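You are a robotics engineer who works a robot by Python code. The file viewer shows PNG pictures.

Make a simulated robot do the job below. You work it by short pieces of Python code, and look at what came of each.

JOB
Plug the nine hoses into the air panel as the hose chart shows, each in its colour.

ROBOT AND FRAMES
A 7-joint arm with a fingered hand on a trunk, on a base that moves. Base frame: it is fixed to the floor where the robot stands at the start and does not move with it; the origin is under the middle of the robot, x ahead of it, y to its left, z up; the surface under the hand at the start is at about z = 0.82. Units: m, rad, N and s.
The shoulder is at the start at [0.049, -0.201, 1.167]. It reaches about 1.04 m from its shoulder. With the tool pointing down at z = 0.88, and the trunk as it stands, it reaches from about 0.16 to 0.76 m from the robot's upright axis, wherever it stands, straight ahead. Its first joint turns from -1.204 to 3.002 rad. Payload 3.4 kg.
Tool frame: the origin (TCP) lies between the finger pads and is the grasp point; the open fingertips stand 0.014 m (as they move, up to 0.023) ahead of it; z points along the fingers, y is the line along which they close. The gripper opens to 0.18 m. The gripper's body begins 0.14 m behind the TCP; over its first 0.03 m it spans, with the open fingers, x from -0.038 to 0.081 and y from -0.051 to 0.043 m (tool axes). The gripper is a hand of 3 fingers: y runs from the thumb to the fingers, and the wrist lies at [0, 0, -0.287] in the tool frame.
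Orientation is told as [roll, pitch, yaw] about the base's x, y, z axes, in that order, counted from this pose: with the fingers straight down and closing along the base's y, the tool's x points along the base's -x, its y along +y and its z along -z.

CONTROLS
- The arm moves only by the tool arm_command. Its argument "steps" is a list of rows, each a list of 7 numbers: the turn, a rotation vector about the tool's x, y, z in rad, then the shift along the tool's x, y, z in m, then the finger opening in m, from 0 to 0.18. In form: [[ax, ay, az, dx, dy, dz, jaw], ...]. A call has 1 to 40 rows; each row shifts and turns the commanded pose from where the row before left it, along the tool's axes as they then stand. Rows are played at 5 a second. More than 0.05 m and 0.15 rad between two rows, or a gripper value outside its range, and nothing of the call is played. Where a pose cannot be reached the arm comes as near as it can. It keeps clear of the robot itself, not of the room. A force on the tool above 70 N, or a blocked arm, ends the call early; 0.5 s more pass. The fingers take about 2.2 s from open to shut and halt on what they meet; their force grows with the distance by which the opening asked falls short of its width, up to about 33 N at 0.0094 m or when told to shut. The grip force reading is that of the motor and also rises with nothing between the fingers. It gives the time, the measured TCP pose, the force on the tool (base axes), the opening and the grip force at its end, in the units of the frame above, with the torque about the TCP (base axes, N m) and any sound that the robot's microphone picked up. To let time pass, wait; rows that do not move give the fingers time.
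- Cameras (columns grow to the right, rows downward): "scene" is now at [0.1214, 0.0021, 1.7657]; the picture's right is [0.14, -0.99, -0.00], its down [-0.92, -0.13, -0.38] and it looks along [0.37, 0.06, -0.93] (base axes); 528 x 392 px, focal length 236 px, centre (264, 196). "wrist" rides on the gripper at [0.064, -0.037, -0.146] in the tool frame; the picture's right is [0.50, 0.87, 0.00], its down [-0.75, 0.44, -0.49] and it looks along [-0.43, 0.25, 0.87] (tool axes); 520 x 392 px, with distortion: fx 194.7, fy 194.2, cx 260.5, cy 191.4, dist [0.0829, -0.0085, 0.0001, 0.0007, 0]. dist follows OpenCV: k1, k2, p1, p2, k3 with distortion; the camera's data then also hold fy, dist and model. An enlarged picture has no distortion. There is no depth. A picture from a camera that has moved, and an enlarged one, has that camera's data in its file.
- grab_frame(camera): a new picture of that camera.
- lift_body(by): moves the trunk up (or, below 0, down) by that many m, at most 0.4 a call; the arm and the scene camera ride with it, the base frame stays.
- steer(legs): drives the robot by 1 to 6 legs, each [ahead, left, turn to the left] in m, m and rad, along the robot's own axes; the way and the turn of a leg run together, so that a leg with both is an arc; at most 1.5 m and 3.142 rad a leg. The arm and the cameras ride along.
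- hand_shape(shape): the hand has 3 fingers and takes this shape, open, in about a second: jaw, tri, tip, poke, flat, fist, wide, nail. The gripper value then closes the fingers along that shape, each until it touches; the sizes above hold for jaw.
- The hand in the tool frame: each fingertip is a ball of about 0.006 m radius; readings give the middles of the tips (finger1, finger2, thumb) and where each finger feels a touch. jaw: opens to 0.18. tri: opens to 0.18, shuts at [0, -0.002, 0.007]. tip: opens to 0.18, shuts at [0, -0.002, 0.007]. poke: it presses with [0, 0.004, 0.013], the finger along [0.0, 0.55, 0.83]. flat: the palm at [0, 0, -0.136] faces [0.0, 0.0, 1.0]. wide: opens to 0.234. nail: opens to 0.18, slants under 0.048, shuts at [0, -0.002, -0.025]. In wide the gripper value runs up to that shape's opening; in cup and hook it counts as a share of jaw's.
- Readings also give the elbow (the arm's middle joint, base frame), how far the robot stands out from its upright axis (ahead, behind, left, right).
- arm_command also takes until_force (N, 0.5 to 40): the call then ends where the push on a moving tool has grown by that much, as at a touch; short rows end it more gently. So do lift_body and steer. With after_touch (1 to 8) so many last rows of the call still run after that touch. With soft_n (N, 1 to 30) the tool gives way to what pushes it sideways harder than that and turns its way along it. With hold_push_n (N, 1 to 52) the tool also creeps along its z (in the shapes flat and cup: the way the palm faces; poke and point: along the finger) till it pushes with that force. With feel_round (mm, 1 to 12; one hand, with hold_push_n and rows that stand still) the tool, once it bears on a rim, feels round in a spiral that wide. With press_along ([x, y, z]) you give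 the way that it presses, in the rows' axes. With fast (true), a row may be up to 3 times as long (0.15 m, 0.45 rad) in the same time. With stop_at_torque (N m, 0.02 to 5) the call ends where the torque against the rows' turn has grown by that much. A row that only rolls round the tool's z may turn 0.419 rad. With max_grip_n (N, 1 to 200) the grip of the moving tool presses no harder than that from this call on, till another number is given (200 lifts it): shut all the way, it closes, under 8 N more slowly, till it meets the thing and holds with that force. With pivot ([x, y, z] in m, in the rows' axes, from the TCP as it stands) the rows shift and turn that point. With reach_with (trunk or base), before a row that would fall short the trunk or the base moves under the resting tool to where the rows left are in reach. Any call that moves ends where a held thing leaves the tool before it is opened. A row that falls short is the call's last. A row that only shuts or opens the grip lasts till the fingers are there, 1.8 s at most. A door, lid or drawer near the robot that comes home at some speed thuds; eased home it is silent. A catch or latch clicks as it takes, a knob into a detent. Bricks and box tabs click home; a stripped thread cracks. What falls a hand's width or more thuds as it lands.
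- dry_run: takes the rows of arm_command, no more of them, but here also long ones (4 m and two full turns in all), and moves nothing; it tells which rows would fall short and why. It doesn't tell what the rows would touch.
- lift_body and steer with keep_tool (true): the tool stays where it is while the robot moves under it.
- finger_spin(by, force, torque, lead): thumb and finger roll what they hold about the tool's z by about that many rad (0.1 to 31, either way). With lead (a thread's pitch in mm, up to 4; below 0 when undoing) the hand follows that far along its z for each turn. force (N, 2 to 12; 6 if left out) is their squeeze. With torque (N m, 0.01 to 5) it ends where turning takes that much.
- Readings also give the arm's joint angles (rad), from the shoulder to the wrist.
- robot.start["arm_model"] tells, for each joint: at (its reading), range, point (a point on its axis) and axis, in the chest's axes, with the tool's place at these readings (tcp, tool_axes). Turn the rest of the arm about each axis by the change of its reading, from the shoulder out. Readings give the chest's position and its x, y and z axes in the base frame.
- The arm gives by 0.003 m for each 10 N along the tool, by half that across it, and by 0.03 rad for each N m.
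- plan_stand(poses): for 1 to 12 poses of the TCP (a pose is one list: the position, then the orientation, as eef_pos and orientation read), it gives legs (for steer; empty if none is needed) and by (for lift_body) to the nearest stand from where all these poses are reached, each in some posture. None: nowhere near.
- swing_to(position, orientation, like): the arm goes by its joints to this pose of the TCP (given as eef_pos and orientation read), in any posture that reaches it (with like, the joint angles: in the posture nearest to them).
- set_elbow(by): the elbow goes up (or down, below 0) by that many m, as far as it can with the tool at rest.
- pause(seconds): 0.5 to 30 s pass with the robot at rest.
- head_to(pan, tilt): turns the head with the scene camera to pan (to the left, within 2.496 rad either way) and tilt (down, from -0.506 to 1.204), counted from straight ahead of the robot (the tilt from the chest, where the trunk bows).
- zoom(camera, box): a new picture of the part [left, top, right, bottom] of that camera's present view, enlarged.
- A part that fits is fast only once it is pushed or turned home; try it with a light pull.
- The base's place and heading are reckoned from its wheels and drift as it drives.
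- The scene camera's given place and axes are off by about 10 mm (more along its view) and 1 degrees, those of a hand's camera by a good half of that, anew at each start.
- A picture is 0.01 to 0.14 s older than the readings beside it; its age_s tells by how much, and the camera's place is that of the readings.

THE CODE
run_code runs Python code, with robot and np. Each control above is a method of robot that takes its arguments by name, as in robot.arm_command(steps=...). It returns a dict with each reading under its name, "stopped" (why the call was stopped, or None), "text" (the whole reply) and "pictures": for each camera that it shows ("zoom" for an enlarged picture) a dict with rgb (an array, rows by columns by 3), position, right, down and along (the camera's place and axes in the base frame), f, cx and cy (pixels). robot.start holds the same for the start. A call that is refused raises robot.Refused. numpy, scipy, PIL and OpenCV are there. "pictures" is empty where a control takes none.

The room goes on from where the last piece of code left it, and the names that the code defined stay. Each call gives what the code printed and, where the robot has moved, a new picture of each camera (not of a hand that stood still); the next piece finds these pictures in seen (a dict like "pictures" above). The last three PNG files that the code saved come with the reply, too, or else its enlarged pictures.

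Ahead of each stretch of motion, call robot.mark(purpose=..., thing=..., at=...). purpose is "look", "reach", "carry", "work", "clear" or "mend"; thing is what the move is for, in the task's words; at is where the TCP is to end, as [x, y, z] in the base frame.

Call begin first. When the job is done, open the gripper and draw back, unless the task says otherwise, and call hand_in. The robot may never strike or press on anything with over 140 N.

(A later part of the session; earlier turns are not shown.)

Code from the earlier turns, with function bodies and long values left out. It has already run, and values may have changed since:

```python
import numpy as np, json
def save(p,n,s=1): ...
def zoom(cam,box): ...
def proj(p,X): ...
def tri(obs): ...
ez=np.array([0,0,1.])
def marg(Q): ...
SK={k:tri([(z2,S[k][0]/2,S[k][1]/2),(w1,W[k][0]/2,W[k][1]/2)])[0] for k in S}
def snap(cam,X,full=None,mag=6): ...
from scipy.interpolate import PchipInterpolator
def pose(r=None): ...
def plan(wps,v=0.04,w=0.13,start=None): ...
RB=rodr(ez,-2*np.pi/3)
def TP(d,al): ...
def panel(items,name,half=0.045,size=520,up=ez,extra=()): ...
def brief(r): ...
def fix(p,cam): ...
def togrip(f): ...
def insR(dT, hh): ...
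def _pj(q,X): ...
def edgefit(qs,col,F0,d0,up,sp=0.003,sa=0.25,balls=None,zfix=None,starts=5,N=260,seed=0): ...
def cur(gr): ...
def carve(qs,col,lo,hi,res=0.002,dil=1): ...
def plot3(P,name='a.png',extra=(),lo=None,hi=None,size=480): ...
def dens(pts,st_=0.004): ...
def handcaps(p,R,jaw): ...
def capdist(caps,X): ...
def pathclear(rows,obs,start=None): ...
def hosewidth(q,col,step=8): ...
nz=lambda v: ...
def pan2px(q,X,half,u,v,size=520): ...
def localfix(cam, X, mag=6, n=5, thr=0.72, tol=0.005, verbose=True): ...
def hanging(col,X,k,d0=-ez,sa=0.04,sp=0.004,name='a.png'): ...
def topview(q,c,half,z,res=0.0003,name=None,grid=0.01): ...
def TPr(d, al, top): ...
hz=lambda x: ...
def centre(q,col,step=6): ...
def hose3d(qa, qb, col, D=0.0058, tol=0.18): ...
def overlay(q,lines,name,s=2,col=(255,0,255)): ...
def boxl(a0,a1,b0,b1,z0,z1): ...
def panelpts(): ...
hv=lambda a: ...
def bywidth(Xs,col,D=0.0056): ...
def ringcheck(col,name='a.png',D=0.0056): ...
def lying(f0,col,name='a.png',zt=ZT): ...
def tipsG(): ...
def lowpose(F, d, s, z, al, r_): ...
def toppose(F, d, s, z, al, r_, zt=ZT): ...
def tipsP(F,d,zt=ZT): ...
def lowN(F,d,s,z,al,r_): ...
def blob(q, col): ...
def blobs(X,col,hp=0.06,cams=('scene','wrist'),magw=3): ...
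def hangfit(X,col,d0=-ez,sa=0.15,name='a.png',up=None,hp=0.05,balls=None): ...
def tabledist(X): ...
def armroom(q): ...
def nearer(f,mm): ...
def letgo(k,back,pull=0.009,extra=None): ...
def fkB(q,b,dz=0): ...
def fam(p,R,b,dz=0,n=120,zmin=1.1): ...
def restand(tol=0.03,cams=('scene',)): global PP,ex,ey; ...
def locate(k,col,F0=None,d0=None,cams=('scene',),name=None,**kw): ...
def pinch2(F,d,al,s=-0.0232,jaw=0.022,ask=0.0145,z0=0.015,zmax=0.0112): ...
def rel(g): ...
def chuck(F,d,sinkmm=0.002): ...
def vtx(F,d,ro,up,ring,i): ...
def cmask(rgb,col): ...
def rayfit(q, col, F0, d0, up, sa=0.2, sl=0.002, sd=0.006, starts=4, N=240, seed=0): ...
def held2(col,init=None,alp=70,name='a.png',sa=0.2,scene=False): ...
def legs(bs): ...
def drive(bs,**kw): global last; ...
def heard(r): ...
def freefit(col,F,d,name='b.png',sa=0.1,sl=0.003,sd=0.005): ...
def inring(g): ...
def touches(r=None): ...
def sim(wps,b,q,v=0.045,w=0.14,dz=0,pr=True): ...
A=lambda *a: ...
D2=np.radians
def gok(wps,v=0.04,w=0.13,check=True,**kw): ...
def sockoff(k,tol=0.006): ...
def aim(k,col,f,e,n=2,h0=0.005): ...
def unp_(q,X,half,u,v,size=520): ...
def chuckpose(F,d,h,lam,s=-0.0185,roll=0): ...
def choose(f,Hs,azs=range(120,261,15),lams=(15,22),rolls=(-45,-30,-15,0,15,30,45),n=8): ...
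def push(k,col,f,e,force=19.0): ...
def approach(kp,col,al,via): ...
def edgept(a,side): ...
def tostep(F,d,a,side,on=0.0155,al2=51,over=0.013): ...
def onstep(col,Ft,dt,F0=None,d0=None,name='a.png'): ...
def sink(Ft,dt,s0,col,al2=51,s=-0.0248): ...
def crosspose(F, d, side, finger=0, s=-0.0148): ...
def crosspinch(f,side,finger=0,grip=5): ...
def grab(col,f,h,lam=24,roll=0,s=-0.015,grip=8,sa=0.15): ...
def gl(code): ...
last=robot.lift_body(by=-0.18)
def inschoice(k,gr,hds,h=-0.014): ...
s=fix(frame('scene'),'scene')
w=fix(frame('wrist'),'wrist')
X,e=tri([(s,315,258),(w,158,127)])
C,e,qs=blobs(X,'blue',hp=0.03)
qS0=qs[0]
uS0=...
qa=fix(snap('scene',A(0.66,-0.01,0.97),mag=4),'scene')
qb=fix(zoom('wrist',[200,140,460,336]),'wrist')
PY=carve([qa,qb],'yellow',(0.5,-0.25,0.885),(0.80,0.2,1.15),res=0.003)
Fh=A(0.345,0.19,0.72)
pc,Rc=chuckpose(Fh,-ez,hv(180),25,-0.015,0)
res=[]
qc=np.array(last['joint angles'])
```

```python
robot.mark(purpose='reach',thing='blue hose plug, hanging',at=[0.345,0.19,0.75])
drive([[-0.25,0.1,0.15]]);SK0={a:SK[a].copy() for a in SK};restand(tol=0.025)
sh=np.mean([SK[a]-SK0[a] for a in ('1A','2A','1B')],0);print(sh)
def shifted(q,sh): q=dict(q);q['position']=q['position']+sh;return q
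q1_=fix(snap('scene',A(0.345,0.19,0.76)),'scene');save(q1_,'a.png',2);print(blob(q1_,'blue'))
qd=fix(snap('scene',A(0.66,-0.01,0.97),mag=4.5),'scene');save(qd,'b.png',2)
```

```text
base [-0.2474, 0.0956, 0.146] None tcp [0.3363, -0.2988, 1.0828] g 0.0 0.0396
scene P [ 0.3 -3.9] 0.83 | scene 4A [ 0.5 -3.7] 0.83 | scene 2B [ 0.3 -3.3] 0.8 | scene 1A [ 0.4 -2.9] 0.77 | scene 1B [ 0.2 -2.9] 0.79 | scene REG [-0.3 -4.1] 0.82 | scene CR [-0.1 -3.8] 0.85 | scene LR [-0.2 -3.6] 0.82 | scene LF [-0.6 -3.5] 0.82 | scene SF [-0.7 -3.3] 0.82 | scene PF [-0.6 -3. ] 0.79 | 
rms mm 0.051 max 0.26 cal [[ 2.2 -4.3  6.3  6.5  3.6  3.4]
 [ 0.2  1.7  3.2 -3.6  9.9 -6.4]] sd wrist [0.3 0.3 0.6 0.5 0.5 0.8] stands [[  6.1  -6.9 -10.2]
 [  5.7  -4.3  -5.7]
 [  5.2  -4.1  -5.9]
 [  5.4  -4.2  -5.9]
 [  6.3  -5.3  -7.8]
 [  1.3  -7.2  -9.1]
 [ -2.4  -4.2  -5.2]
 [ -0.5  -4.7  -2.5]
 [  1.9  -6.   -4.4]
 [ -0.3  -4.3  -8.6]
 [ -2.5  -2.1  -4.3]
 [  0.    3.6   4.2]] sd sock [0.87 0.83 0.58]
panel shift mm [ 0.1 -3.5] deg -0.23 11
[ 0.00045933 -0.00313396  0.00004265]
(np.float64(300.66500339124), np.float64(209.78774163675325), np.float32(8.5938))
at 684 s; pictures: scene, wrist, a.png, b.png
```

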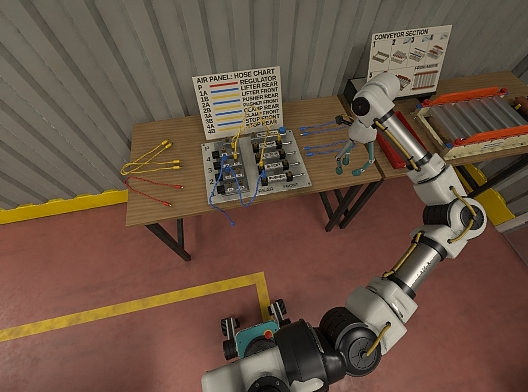

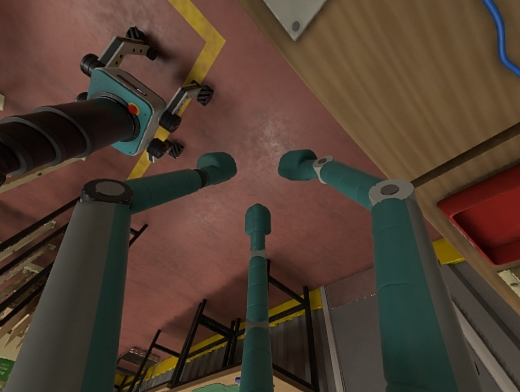

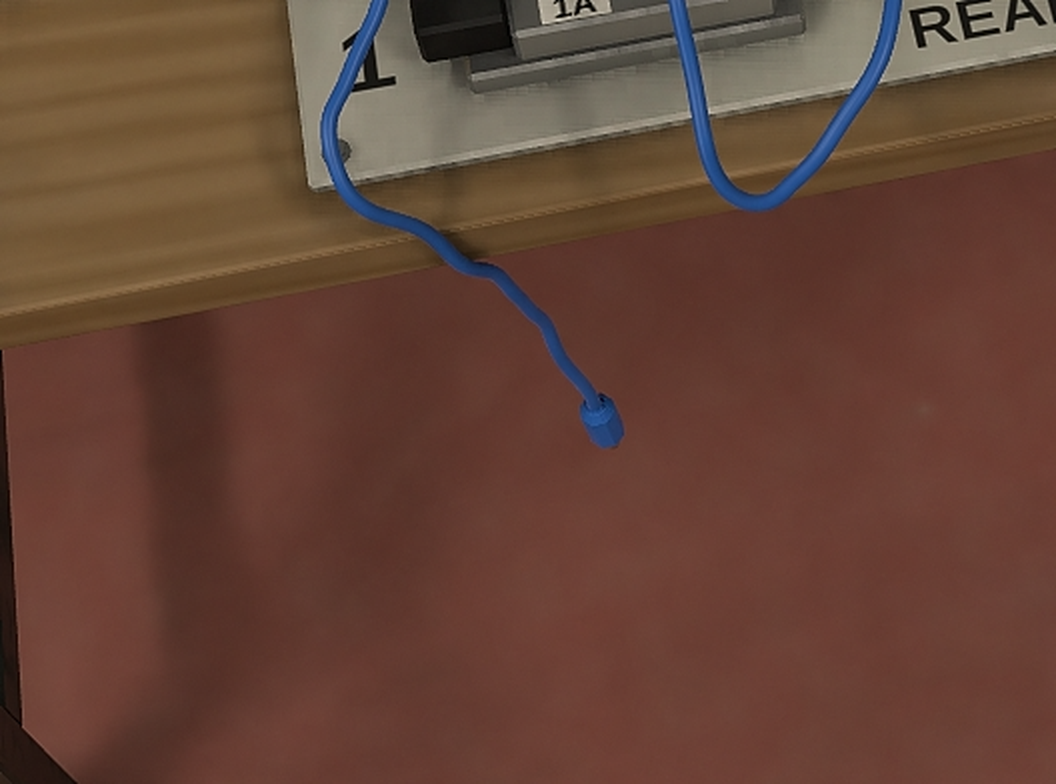

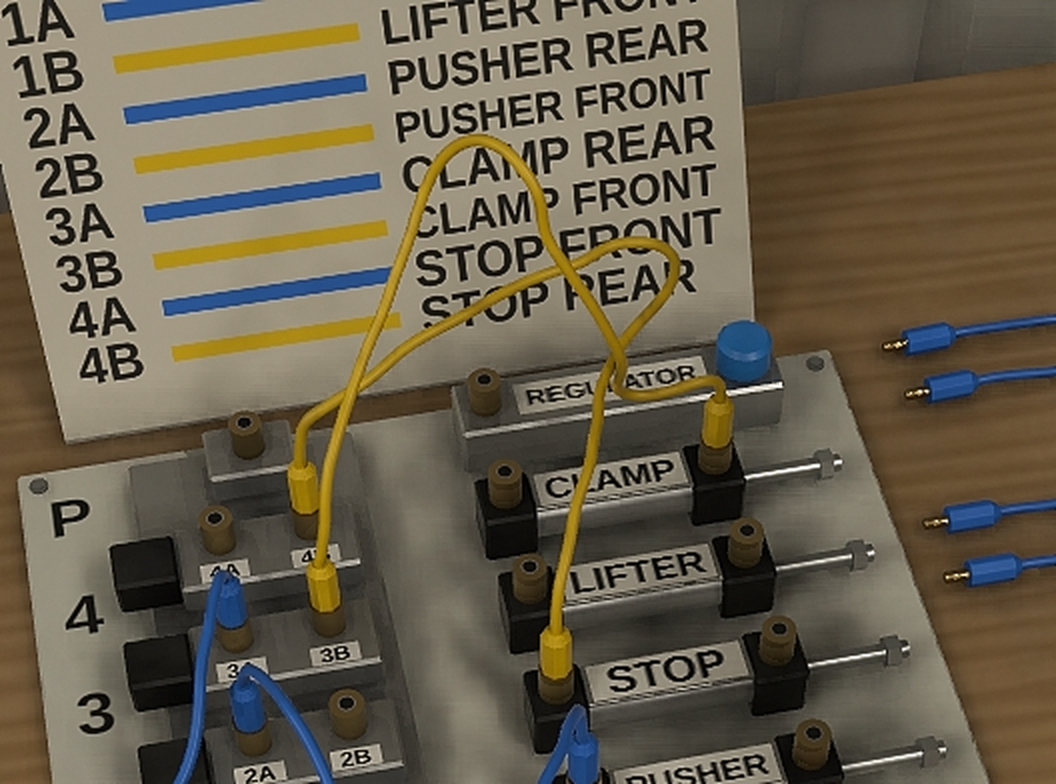

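```python
C,e=tri([(shifted(qS0,sh),*uS0[:2]),(q1_,*blob(q1_,'blue')[:2])]);print(C,e)
PY=carve([shifted(qa,sh),shifted(qb,sh),qd],'yellow',(0.5,-0.25,0.885),(0.80,0.2,1.15),res=0.003,dil=3)
PY2=carve([shifted(qa,sh),qd],'yellow',(0.5,-0.25,0.885),(0.80,0.2,1.15),res=0.003,dil=1);print(len(PY),len(PY2))
plot3(PY2,'a.png',lo=(0.45,-0.25,0.8),hi=(0.85,0.2,1.2),size=600);plot3(PY,'b.png',lo=(0.45,-0.25,0.8),hi=(0.85,0.2,1.2),size=600)
PB=carve([shifted(qS0,sh),q1_],'blue',(0.25,0.05,0.6),(0.42,0.3,0.95),res=0.002,dil=1);plot3(PB,'c.png',size=500)
```

```text
[0.38072484 0.16108816 0.61989639] [np.float64(0.00020186733343068936), np.float64(0.0002018673334307404)]
5471 17117
at 684 s; pictures: a.png, b.png, c.png
```

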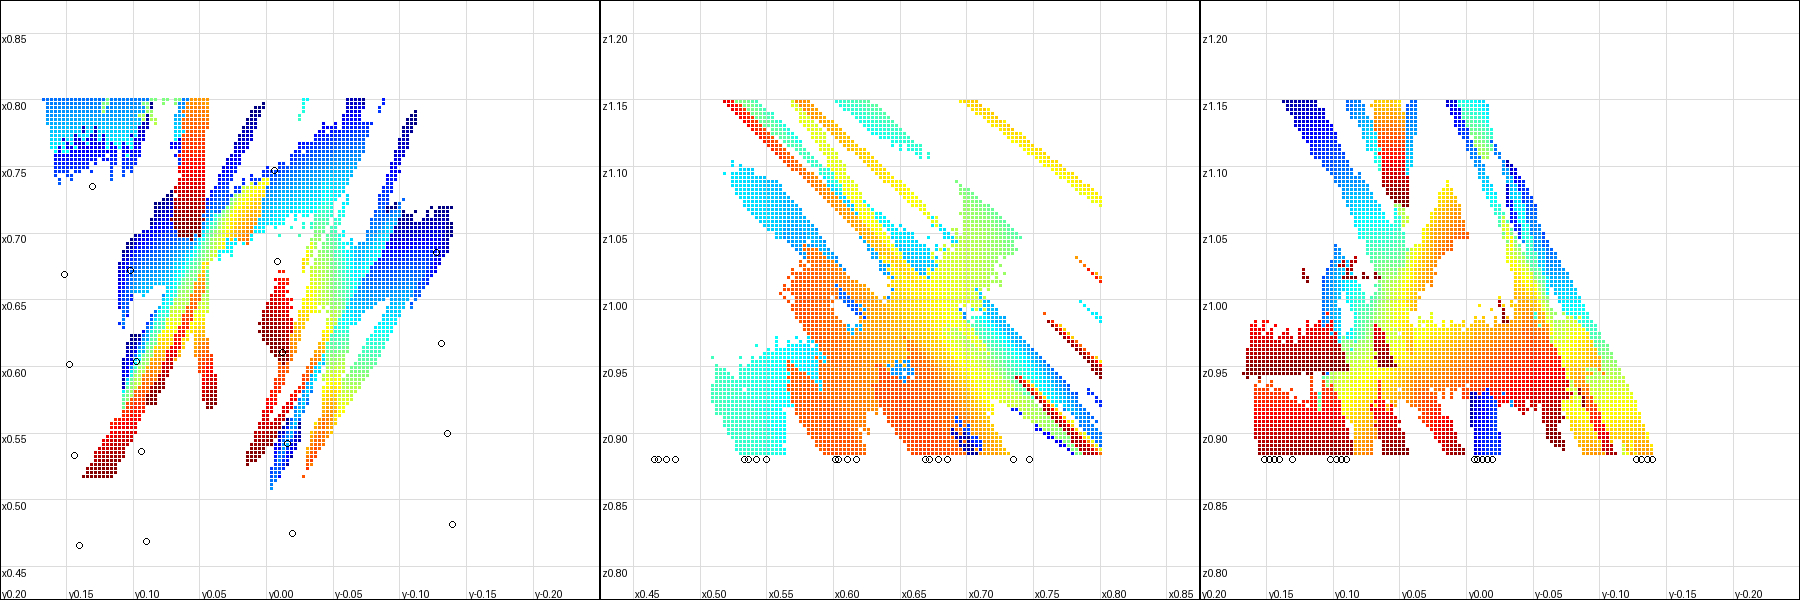

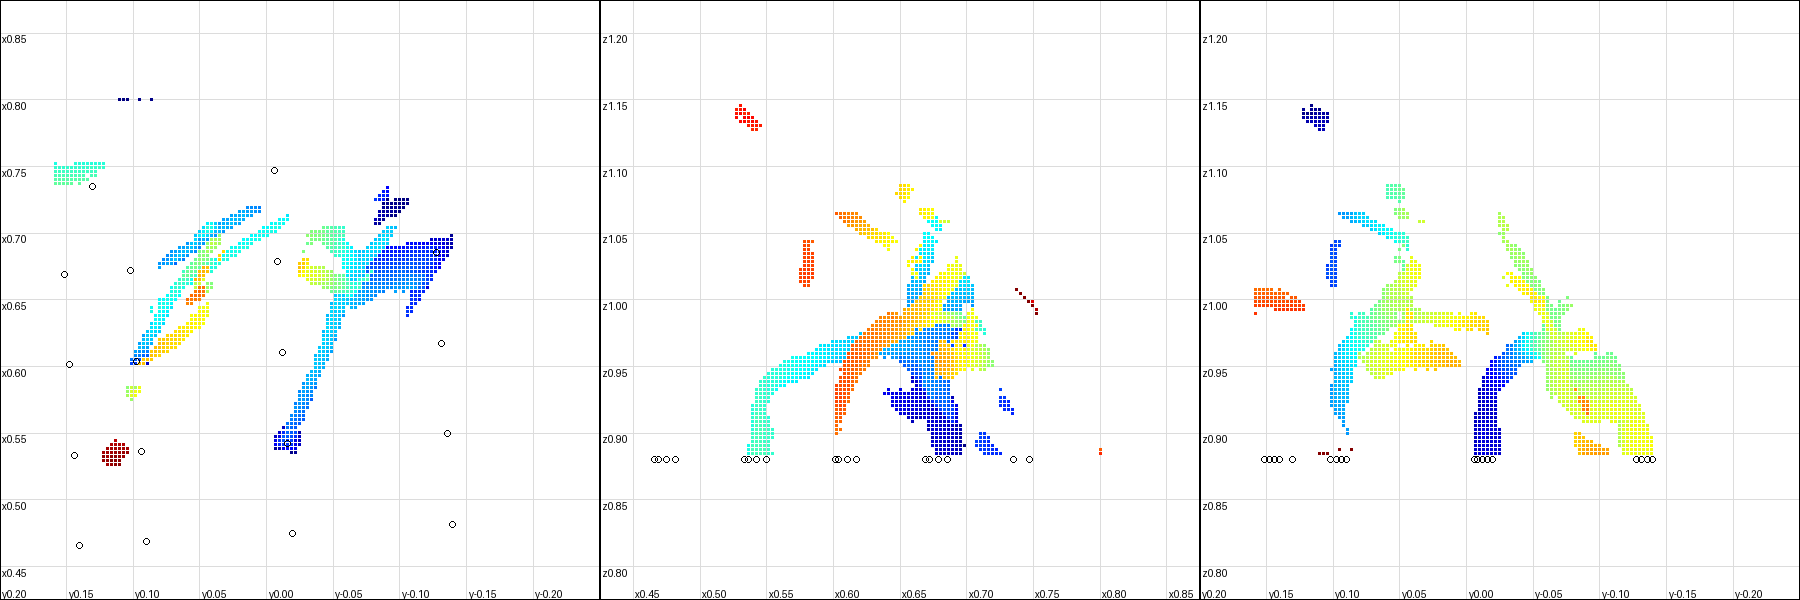

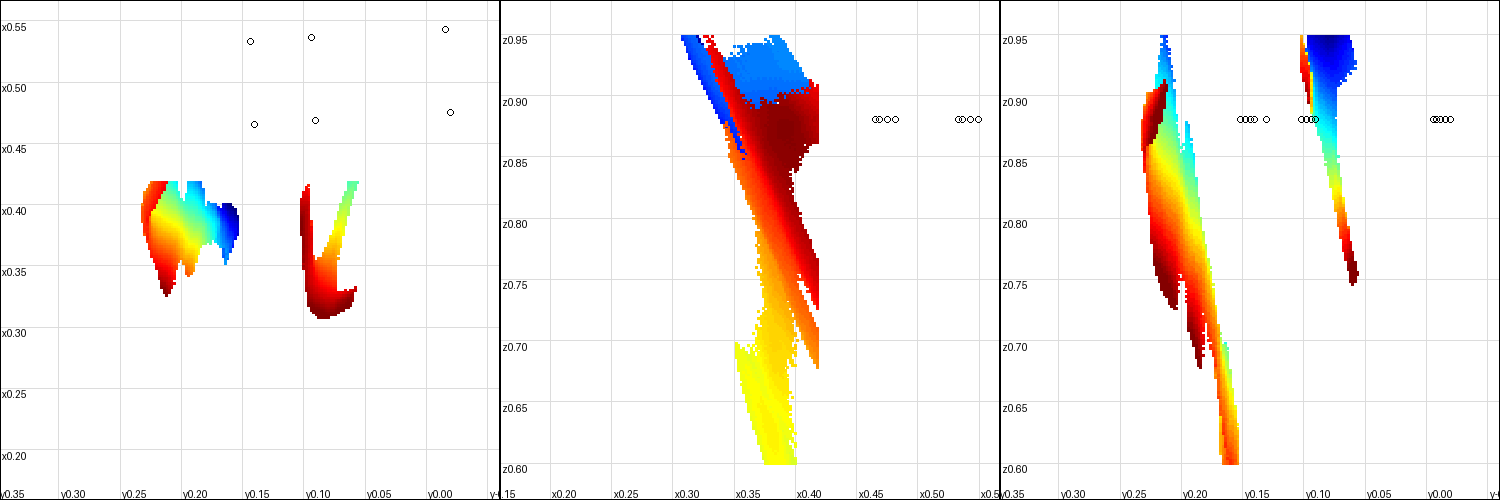

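```python
def vis(p,R,jaw,X):
    c=p+R@np.array([0.064,-0.037,-0.146]);caps=handcaps(p,R,jaw)[:12];t=np.linspace(0.15,0.97,60)[:,None];P=c+t*(X-c)
    al=R@np.array([-0.43,0.25,0.87]);return (capdist(caps,P)/t[:,0]).min(),np.degrees(np.arccos(nz(X-c)@nz(al)))
Fh=C-[0,0,0.013];pc,Rc=chuckpose(Fh,-ez,hv(180),27,-0.015,0);RG=Rc@RB.T;print(pc)
for dy,dz in ((0.02,0.016),(0.04,0.03),(0.05,0.05),(0.06,0.03),(0.03,0.06),(0.04,0.08),(0.07,0.06),(0.08,0.04)):
    p_=pc-dy*RG[:,1]-dz*RG[:,2];print(dy,dz,p_.round(3),np.round(vis(p_,Rc,0.042,C),3))
qc=np.array(last['joint angles']);bc=np.array(last['robot x, y, heading'])
W=[(A(0.27,-0.05,1.07),TP(hv(70),0),None),(A(0.21,0.15,0.98),TP(hv(150),0),None),(A(0.22,0.17,0.80),TP(hv(180),D2(0)),0.042),(pc-0.05*RG[:,1]-0.05*RG[:,2],Rc,0.042)]
qq=sim(W,bc,qc);print(armroom(qq));qq=sim([(pc,Rc,None)],bc,qq);print(armroom(qq),tabledist(np.array([pc-s_*RG[:,2] for s_ in np.arange(0.14,0.3,0.02)])).round(3))
print(robot.dry_run(steps=plan(W,0.045,0.14))['text'])
```

```text
[0.3767184  0.16108816 0.62771129]
0.02 0.016 [0.352 0.161 0.633] [0.01  6.378]
0.04 0.03 [0.327 0.161 0.636] [0.006 9.968]
0.05 0.05 [0.309 0.161 0.65 ] [ 0.001 11.555]
0.06 0.03 [0.31  0.161 0.627] [ 0.015 13.857]
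0.03 0.06 [0.323 0.161 0.668] [-0.002  9.708]
0.04 0.08 [0.305 0.161 0.681] [-0.009 11.178]
0.07 0.06 [0.287 0.161 0.649] [ 0.007 14.49 ]
0.08 0.04 [0.287 0.161 0.627] [ 0.018 17.157]
31 rows; end [ 1.33  0.43 -2.02  1.93  0.56 -1.32 -0.11  0.    1.03] min margins [0.84 0.83 0.54 0.34 0.88 0.   1.12] err 0.0 elbow 1.03
[0.223, 0.16, 0.075]
2 rows; end [ 1.33  0.4  -2.01  1.71  0.62 -1.17 -0.22  0.    1.03] min margins [1.64 0.8  0.55 0.69 2.25 0.76 2.78] err 0.0 elbow 1.03
[0.221, 0.089, 0.007] [0.07  0.079 0.088 0.097 0.106 0.117 0.13  0.144]
every row is in reach
fingertips at the last pose, as now bent (base frame): [[0.29, 0.16, 0.63], [0.325, 0.183, 0.648], [0.325, 0.138, 0.648]]
at 684 s; pictures: scene, wrist
```

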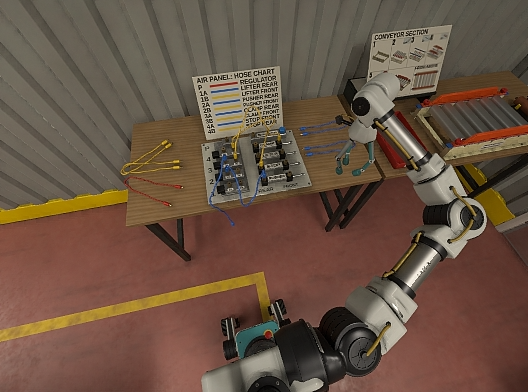

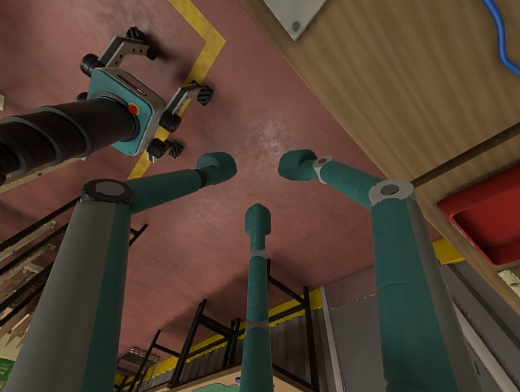

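```python
W[-1]=(pc-0.07*RG[:,1]-0.035*RG[:,2],Rc,0.042)
robot.mark(purpose='reach',thing='blue hose plug, hanging',at=pc.tolist())
r=gok(W,v=0.045,w=0.14);print(r['elbow'],armroom(r['joint angles']))
qw=fix(snap('wrist',C,mag=3),'wrist');save(qw,'a.png',2);print(blob(qw,'blue'));C2,e=tri([(q1_,*blob(q1_,'blue')[:2]),(qw,*blob(qw,'blue')[:2])]);print(C2,e)
```

```text
went 32 rows; err mm [-1.   1.4  1.5] deg [-0.1  0.1  0.1] F [0.4, -0.1, -0.6] stop None q [1.314, 0.405, -2.082, 1.918, 0.524, -1.309, -0.044]
[0.1797, -0.172, 1.0282] [0.219, 0.168, 0.092]
(np.float64(239.35911651205456), np.float64(217.04379664773907), np.float32(22.572096))
[0.37979261 0.16129871 0.62202716] [np.float64(0.0004910802458277324), np.float64(0.0004910802458277522)]
at 691 s; pictures: scene, wrist, a.png
```

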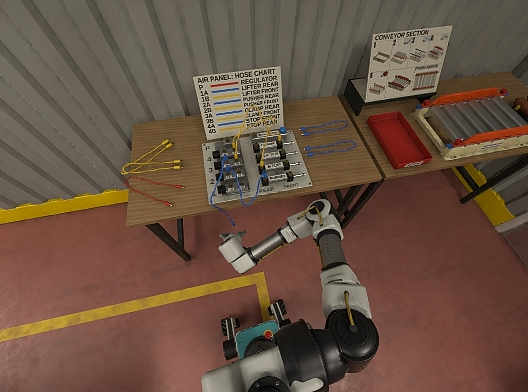

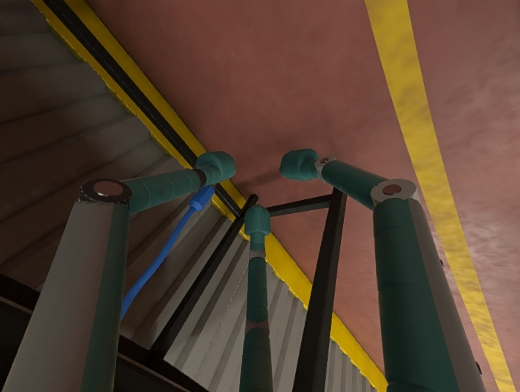

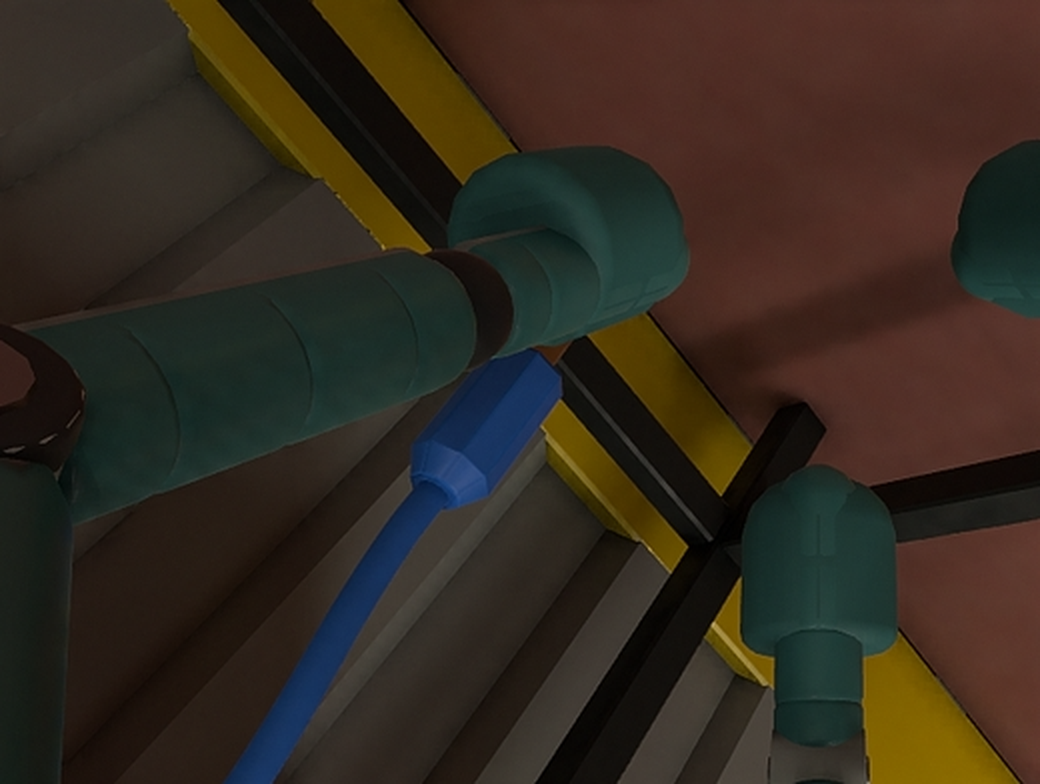

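```python
qs=[fix(snap('scene',C2),'scene'),fix(snap('wrist',C2,mag=4.5),'wrist')]
f0=edgefit(qs,'blue',C2-[0,0,0.014],-ez,hv(180),sp=0.003,sa=0.2);print(f0);panel([(q,[f0],C2) for q in qs],'a.png',half=0.035,up=hv(180))
qw2=fix(zoom('wrist',[60,150,320,346]),'wrist')
Hs=carve([q1_,qw2,shifted(qS0,sh)],'blue',(0.33,0.1,0.65),(0.42,0.26,0.85),res=0.002,dil=2);print(len(Hs))
for z in np.arange(0.65,0.85,0.02):
    m=abs(Hs[:,2]-z)<0.005
    if m.any(): print(Hs[m].mean(0).round(3))
```

```text
scores [np.float64(15.9), np.float64(15.8), np.float64(15.6), np.float64(14.8), np.float64(14.0)] tip spread mm [0.  0.1 0.  0.  0.3] ang [0.  0.  0.1 0.1 0.8]
(array([0.38201942, 0.16170959, 0.60465207]), array([ 0.06714353, -0.03010389, -0.99728908]), np.float64(0.06410569253506469))
1979
[0.379 0.164 0.652]
[0.377 0.166 0.67 ]
[0.383 0.172 0.69 ]
[0.391 0.177 0.71 ]
[0.392 0.182 0.727]
at 691 s; pictures: a.png
```

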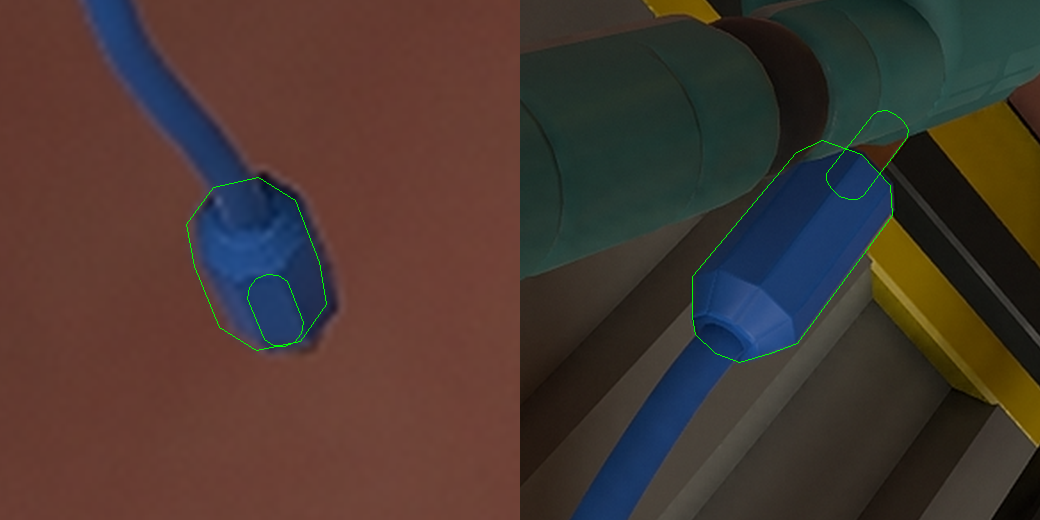

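```python
pc,Rc=chuckpose(f0[0],f0[1],hv(195),24,-0.015,0);print(tabledist(np.array([pc-s_*Rc[:,2] for s_ in np.arange(0.14,0.3,0.02)])).round(3),capdist(handcaps(pc,Rc,0.03),Hs).min())
f=grab('blue',f0,hv(195),lam=24)
```

```text
[0.069 0.078 0.087 0.096 0.106 0.116 0.128 0.143] 0.016060925930136735
went 3 rows; err mm [ 1.4 -1.8 -1.2] deg [ 0.1  0.2 -0.1] F [-0.3, 0.9, 0.3] stop None q [1.398, 0.445, -2.142, 1.826, 0.541, -1.077, -0.346]
[0.1878, -0.1872, 1.0596] [0.237, 0.114, 0.035]
scores [40.6, 40.6, 40.2] ang [0.  0.  0.1] F [0.3812 0.1601 0.6061] d [ 0.   -0.07 -1.  ] moved [-0.8 -1.6  1.4]
went 3 rows; err mm [-0.2  0.3 -2.3] deg [-0.  -0.1 -0.1] F [-0.4, -0.8, 0.0] stop None q [1.431, 0.387, -2.121, 1.719, 0.726, -1.04, -0.468]
scores [39.0, 39.0, 39.0] ang [0. 0. 0.] F [0.3815 0.1609 0.6055] d [ 0.   -0.07 -1.  ] moved [ 0.3  0.8 -0.6]
axis in tip plane [0.2 1.3] s -13.2 [ 0.   -0.4   0.91]
  p [0.3778, 0.1614, 0.6248] F [-0.2, -0.1, -0.4] T [0.0, -0.03, 0.02] w 0.0119 g 8.0
  tipsG [[-0.5, -13.5, 6.9], [11.3, 6.2, 6.2], [-8.5, 5.3, 6.6]]
  > mean force: [0.03, -0.3, 0.08]
  touchG [[0.2, -9.0, 7.9], [7.3, 5.5, 7.5], [-5.0, 2.8, 5.1]]
scores [22.8, 22.7, 22.5, 21.9] ang [0.  0.2 0.  0.3] k 0.973 | tilt 7.7 G: F [ 0.  -3.6 20.2] alpha 72.1 side -1.8 ball dist [13.5 11.9 10. ] ball s [ -9.6 -16.6 -15.3]
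at 695 s; pictures: scene, wrist, c.png, b.png, a.png
```

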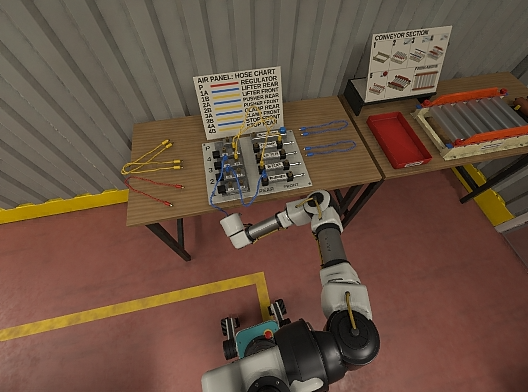

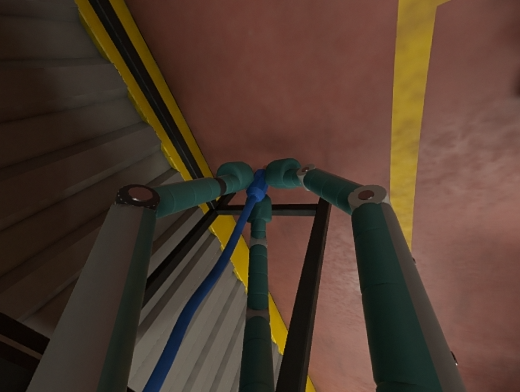

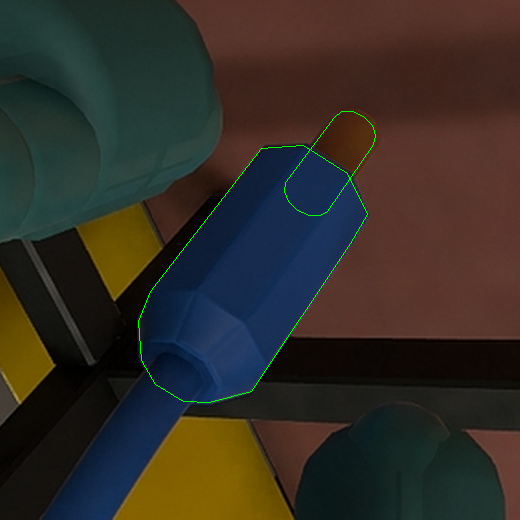

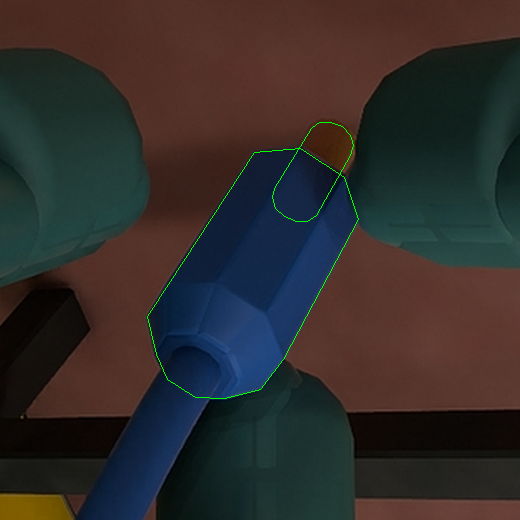

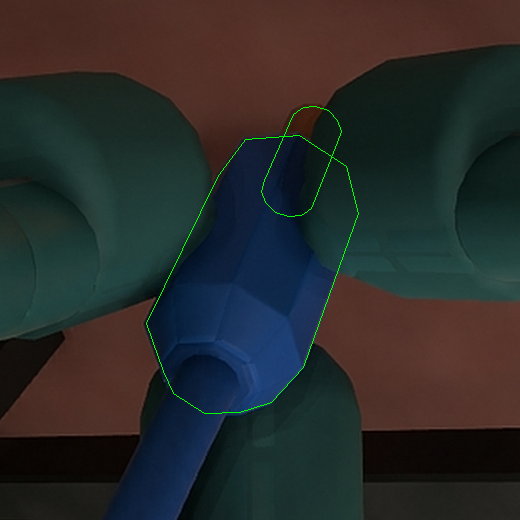

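```python
gr=togrip(f);res=[]
for bx in (-0.06,0.02):
  for by in (-0.1,0.0,0.1):
    for th in (0.0,0.15,0.3):
        b=np.array([bx,by,th]);ms=[]
        for hd in (180,215,250):
            Ri=insR(gr[1],hv(hd+180));Ti=SK['CR']-Ri@(gr[0]+0.0145*gr[1]);qq=fam(Ti,Ri,b,n=30);ms.append(0 if qq is None else marg(qq))
        res.append((min(ms),bx,by,th,*ms))
res.sort(reverse=True);print(np.array(res).round(2))
qc=np.array(last['joint angles']);bc=np.array(last['robot x, y, heading']);p,R=pose()
W=[(A(0.32,0.175,0.67),R,None),(A(0.27,0.20,0.84),TP(hv(195),D2(14)),None),(A(0.27,0.20,1.02),TP(hv(200),D2(14)),None),(A(0.31,0.18,1.14),TP(hv(205),D2(18)),None)]
qq=sim(W,bc,qc);print(robot.dry_run(steps=plan(W,0.04,0.13))['text'])
for b in ([0.0,0.05,0.15],[0.0,0.1,0.0],[0,0,0.3]): print(b,fkB(qq,np.array(b))[0])
```

```text
[[ 0.7  -0.06 -0.1   0.3   0.7   0.79  0.81]
 [ 0.69  0.02 -0.1   0.15  0.7   0.69  0.82]
 [ 0.66  0.02  0.    0.    0.66  0.68  0.78]
 [ 0.65 -0.06  0.    0.15  0.72  0.71  0.65]
 [ 0.63  0.02 -0.1   0.    0.63  0.73  0.73]
 [ 0.57  0.02 -0.1   0.3   0.58  0.57  0.7 ]
 [ 0.57 -0.06 -0.1   0.15  0.57  0.72  0.73]
 [ 0.57  0.02  0.1   0.    0.57  0.62  0.62]
 [ 0.57 -0.06  0.1   0.3   0.64  0.62  0.57]
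 [ 0.56 -0.06  0.    0.    0.72  0.79  0.56]
 [ 0.55  0.02  0.    0.15  0.55  0.57  0.72]
 [ 0.52 -0.06 -0.1   0.    0.52  0.61  0.56]
 [ 0.52 -0.06  0.1   0.15  0.73  0.73  0.52]
 [ 0.51 -0.06  0.    0.3   0.51  0.75  0.71]
 [ 0.46 -0.06  0.1   0.    0.75  0.75  0.46]
 [ 0.46  0.02  0.1   0.15  0.46  0.52  0.69]
 [ 0.44  0.02  0.    0.3   0.44  0.46  0.61]
 [ 0.36  0.02  0.1   0.3   0.36  0.42  0.58]]
14 rows; end [ 2.13  0.15 -1.61  1.15  2.22 -2.01 -1.27  0.    1.34] min margins [0.83 0.55 0.46 0.56 0.64 0.   1.74] err 0.0 elbow 1.08
every row is in reach
fingertips at the last pose, as now bent (base frame): [[0.297, 0.175, 1.139], [0.308, 0.193, 1.133], [0.316, 0.174, 1.133]]
[0.0, 0.05, 0.15] [0.55707847 0.13644562 1.14002745]
[0.0, 0.1, 0.0] [0.56374135 0.10222616 1.14002745]
[0, 0, 0.3] [0.5379048  0.16872369 1.14002745]
at 695 s; pictures: scene, wrist
```

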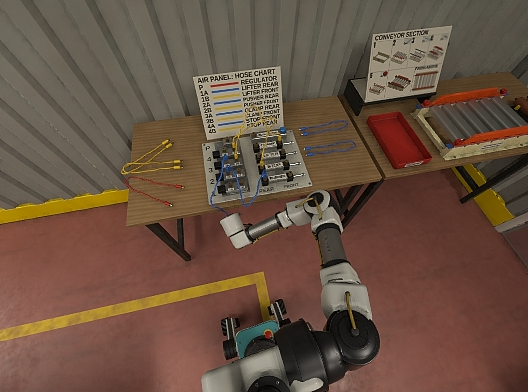

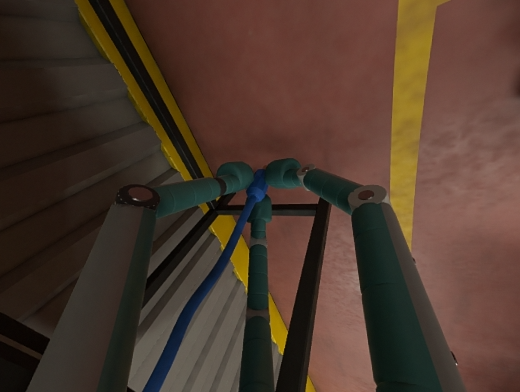

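```python
robot.mark(purpose='carry',thing='blue hose plug to CLAMP REAR',at=(SK['CR']+[0,0,0.03]).tolist())
r=gok(W,v=0.04);brief(r);f=held2('blue',init=cur(gr));gr=togrip(f);save(snap('scene',A(0.47,0.15,1.0),mag=3),'b.png',2)
```

```text
went 15 rows; err mm [-0.6  0.8  3.4] deg [ 0.1 -0.2  0. ] F [0.5, -0.5, -0.5] stop None q [2.18, 0.131, -1.679, 1.147, 2.281, -1.974, -1.288]
  p [0.3094, 0.1808, 1.1434] F [0.5, -0.5, -0.5] T [-0.03, 0.02, -0.05] w 0.0128 g 7.8
  tipsG [[0.2, -12.1, 6.0], [10.5, 7.1, 6.9], [-9.4, 5.3, 6.7]]
  touchG [[1.4, -7.0, 7.2], [6.7, 5.0, 5.6], [-5.5, 4.7, 6.7]]
scores [22.6, 22.6, 22.5, 1.5] ang [0.  0.1 0.3 0.4] k 0.968 | tilt 39.0 G: F [ 0.5 -2.1 19.7] alpha 69.2 side -0.0 ball dist [14.2 10.8 10.2] ball s [ -9.2 -15.2 -14.8]
at 701 s; pictures: scene, wrist, a.png, b.png
```

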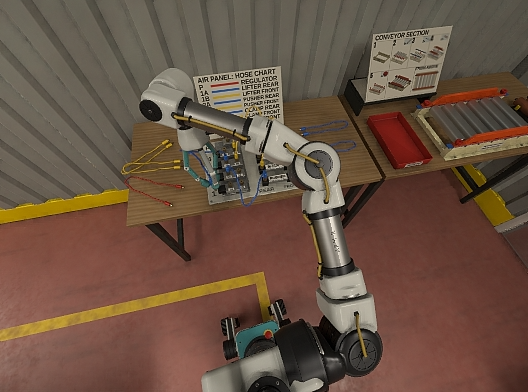

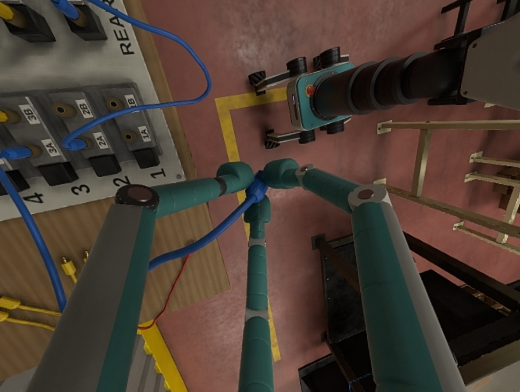

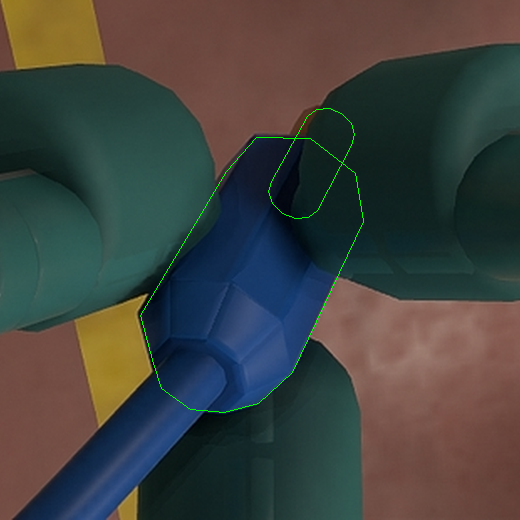

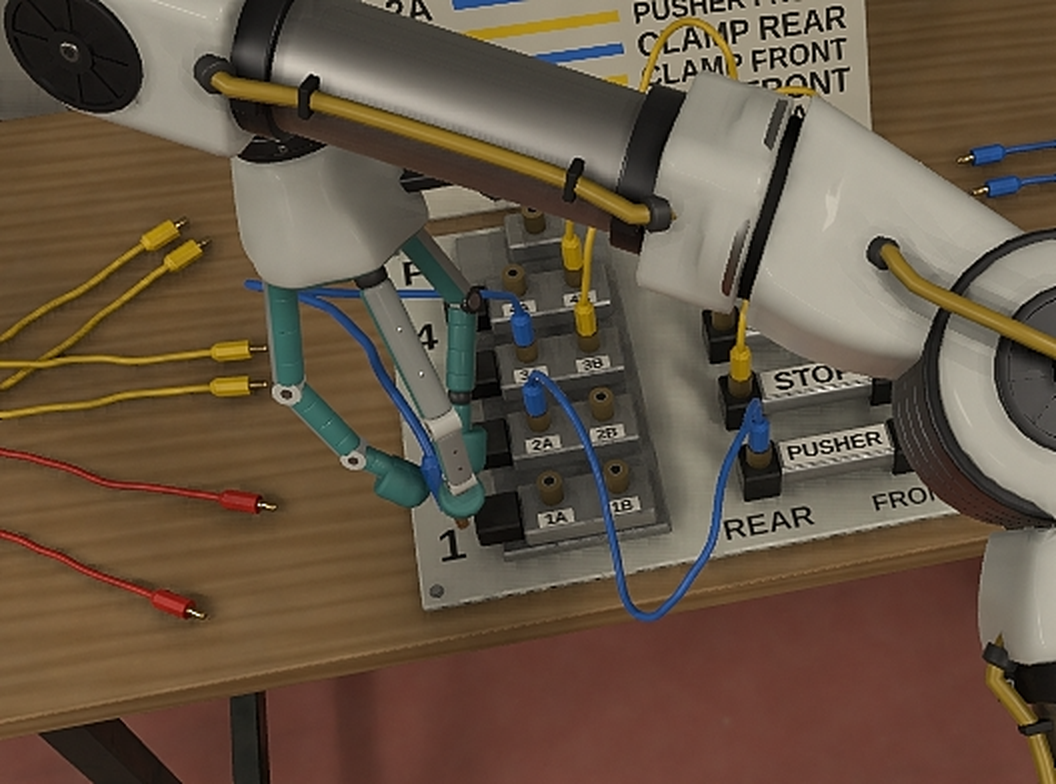

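```python
drive([[-0.02,0.0,0.1]]);SK0={a:SK[a].copy() for a in SK};restand(cams=('scene','wrist'),tol=0.02)
sh2=np.mean([SK[a]-SK0[a] for a in ('CR','LR','4B')],0);print(sh2)
qe=fix(zoom('wrist',[0,0,300,226]),'wrist');save(qe,'a.png',2);qf=fix(snap('scene',A(0.66,-0.01,0.97),mag=3.5),'scene');save(qf,'b.png',2)
```

```text
base [-0.0228, 0.0011, 0.103] None tcp [0.5406, 0.0598, 1.1426] g 8.6 0.0116
scene 4A [ 0.9 -1.4] 0.82 | scene 2B [ 1.  -1.4] 0.78 | scene 1A [ 0.8 -1.3] 0.78 | scene 1B [ 0.9 -1.2] 0.77 | scene REG [ 0.8 -1.3] 0.89 | scene CR [ 0.8 -1.3] 0.82 | scene LR [ 0.9 -1.3] 0.83 | scene LF [ 0.8 -1.2] 0.77 | scene SF [ 0.8 -1.2] 0.76 | wrist 1B [-0.7  0. ] 0.79 | wrist REG [-0.6 -0.2] 0.78 | wrist SF [-0.6 -0.7] 0.76 | 
rms mm 0.056 max 0.35 cal [[ 2.  -4.2  5.8  6.4  3.6  3.3]
 [ 0.5  1.4  2.2 -3.7  9.7 -6.7]] sd wrist [0.3 0.3 0.6 0.5 0.5 0.7] stands [[  6.2  -6.4 -10.4]
 [  5.8  -3.8  -5.8]
 [  5.2  -3.6  -6.1]
 [  5.4  -3.6  -6.1]
 [  6.3  -4.7  -7.9]
 [  1.5  -6.9  -9.5]
 [ -2.3  -3.6  -5.4]
 [ -0.4  -4.3  -2.8]
 [  2.1  -5.8  -4.6]
 [ -0.   -4.   -8.8]
 [ -2.4  -1.5  -4.5]
 [  0.1   4.2   4.2]
 [  0.1   0.7  -0. ]] sd sock [0.57 0.48 0.56]
panel shift mm [-0.1 -0.5] deg 0.02 12
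[-0.00002791 -0.00049203  0.00036981]
at 711 s; pictures: scene, wrist, a.png, b.png
```

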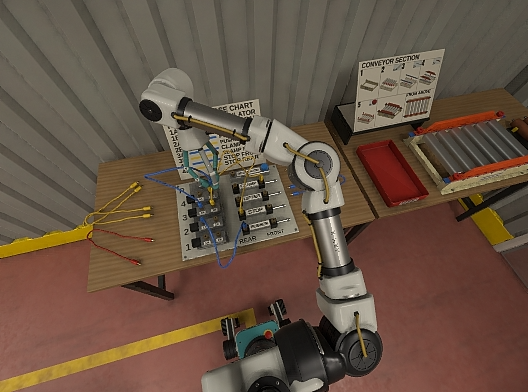

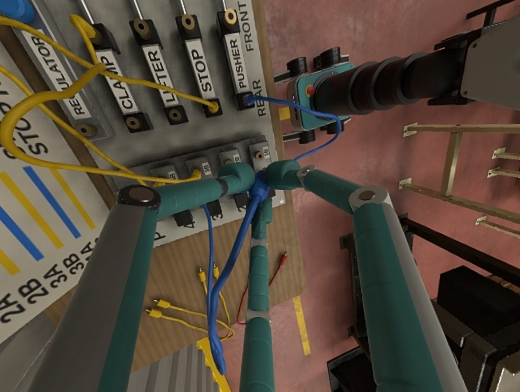

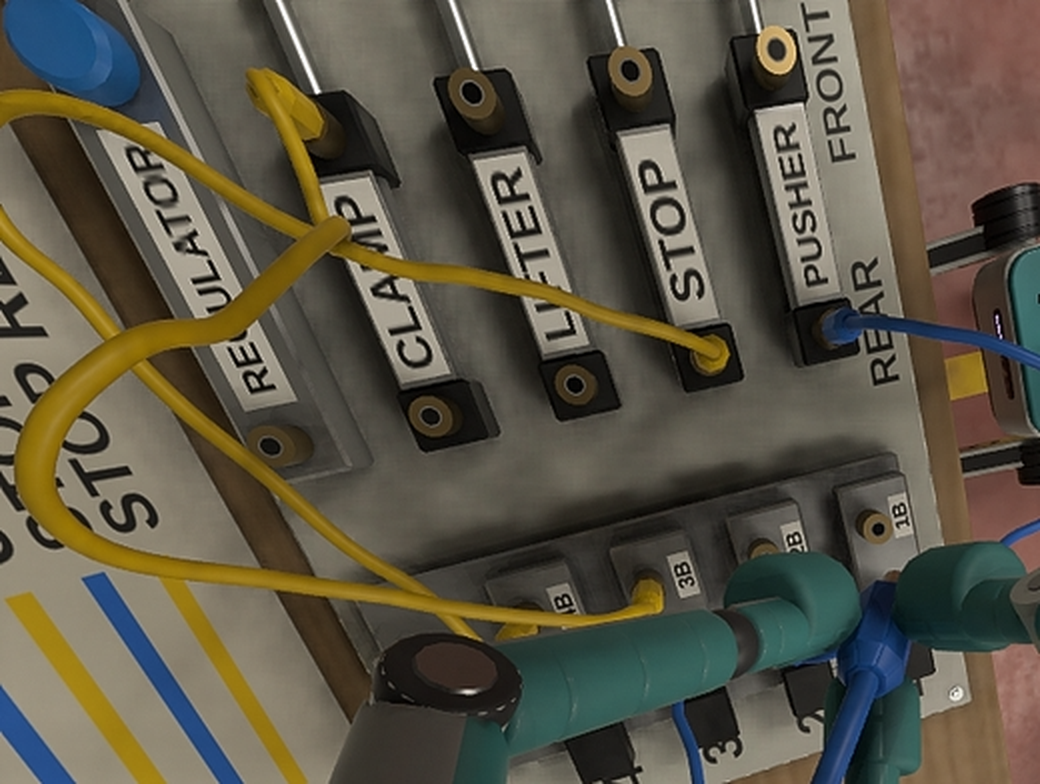

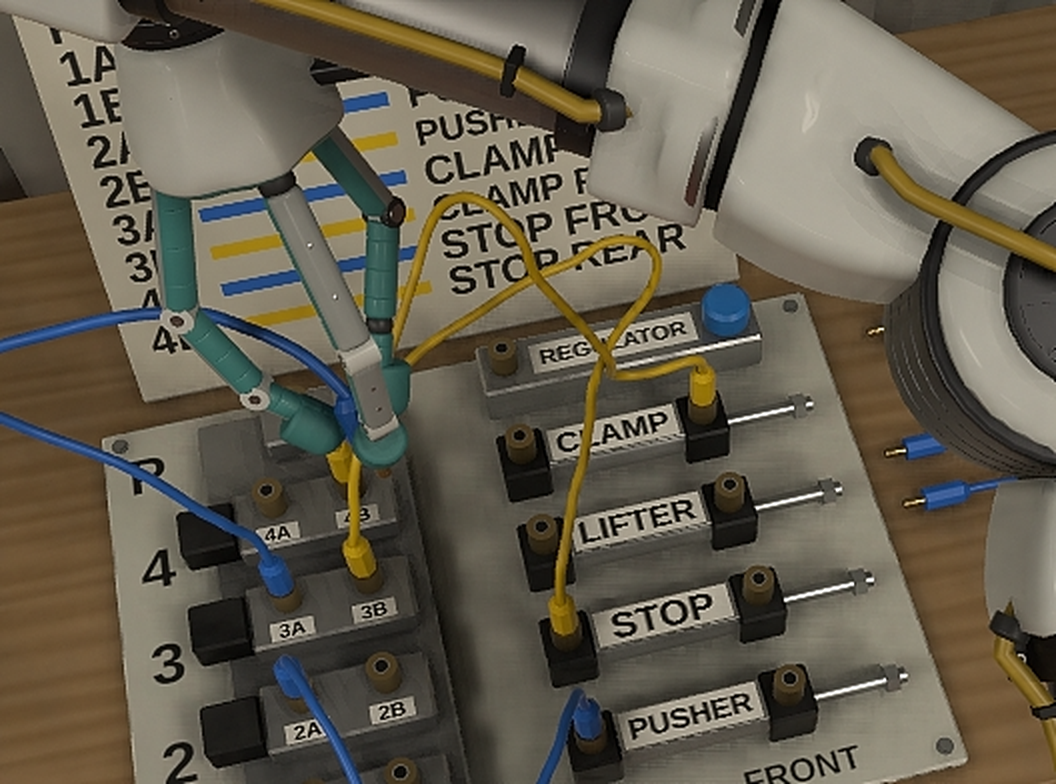

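```python
from scipy.optimize import least_squares
def seg2(U,T):
    a=T[:-1];e_=T[1:]-a;t=np.clip(((U[:,None]-a)*e_).sum(-1)/(e_*e_).sum(-1),0,1);return np.linalg.norm(U[:,None]-a-t[...,None]*e_,axis=-1).min(1)
def resamp(T,n):
    T=np.array(T,float);s_=np.r_[0,np.cumsum(np.linalg.norm(np.diff(T,axis=0),axis=1))];return PchipInterpolator(s_,T)(np.linspace(0,s_[-1],n))
def hosefit(Xa,Xb,views,init,N=26,sc=2):
    # views: (picture, traced points in the enlarged-by-sc picture)
    Ts=[(q,resamp(np.array(T)/sc,70)) for q,T in views];X0=resamp([Xa]+list(init)+[Xb],N)
    def rs(x):
        X=np.vstack([Xa,x.reshape(-1,3),Xb]);out=[]
        for q,T in Ts:
            U=_pj(q,X);m=((X-q['position'])@q['along']).mean()/q['f']*1000;out+= [seg2(U,T)*m,0.6*seg2(T,U)*m]
        L=np.linalg.norm(np.diff(X,axis=0),axis=1);out+=[(L-L.mean())*1000,np.diff(X,2,axis=0).ravel()*250];return np.concatenate(out)
    o=least_squares(rs,X0[1:-1].ravel(),loss='soft_l1',f_scale=3,max_nfev=120,x_scale=0.01);X=np.vstack([Xa,o.x.reshape(-1,3),Xb])
    print('rms',np.sqrt(np.mean(o.fun**2)).round(2),'length',np.linalg.norm(np.diff(X,axis=0),axis=1).sum().round(3));return X
top=lambda k:SK[k]+[0,0,0.03]
qd2=shifted(qd,sh2)
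HO={}
HO['3B']=hosefit(top('3B'),top('CF'),[(qe,[(648,600),(630,617),(560,621),(440,606),(300,585),(170,567),(80,545),(40,500),(38,440),(75,385),(140,342),(220,325),(270,280),(335,230),(322,215),(300,160),(275,100),(262,80)]),
 (qf,[(355,540),(352,480),(375,400),(400,330),(420,250),(440,210),(468,197),(500,212),(525,255),(555,295),(595,335),(612,365),(630,375),(670,368),(697,360),(703,370)]),
 (qd2,[(322,563),(325,490),(345,410),(385,300),(420,200),(450,152),(478,140),(510,155),(538,195),(550,245),(590,305),(620,355),(618,385),(640,396),(690,383),(718,383),(718,400)])],[A(0.62,0.09,0.97),A(0.67,0.05,1.02),A(0.72,0.01,1.07),A(0.70,-0.03,1.03),A(0.66,-0.06,0.97),A(0.68,-0.11,0.94)])
HO['4B']=hosefit(top('4B'),top('SR'),[(qe,[(500,632),(470,630),(420,585),(340,540),(270,480),(200,425),(130,365),(70,290),(10,230),(-20,150),(10,105),(70,110),(150,145),(240,200),(320,243),(400,268),(520,287),(600,318),(680,338),(712,352)]),
 (qf,[(340,445),(350,410),(410,358),(470,315),(530,280),(580,260),(625,240),(655,255),(650,285),(625,320),(600,365),(590,420),(577,480),(566,550),(562,600)]),
 (qd2,[(302,463),(303,425),(330,405),(370,378),(420,340),(490,300),(560,270),(620,245),(660,247),(677,275),(650,315),(615,360),(598,410),(585,490),(565,560),(556,630)])],[A(0.68,0.09,0.95),A(0.72,0.0,0.96),A(0.76,-0.08,0.97),A(0.72,-0.09,0.97),A(0.66,-0.058,0.97),A(0.56,-0.02,0.95)])
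plot3(np.vstack([dens(X) for X in HO.values()]),'a.png',lo=(0.45,-0.22,0.8),hi=(0.85,0.18,1.2),size=560)
```

```text
rms 0.85 length 0.503
rms 0.88 length 0.497
at 711 s; pictures: a.png
```

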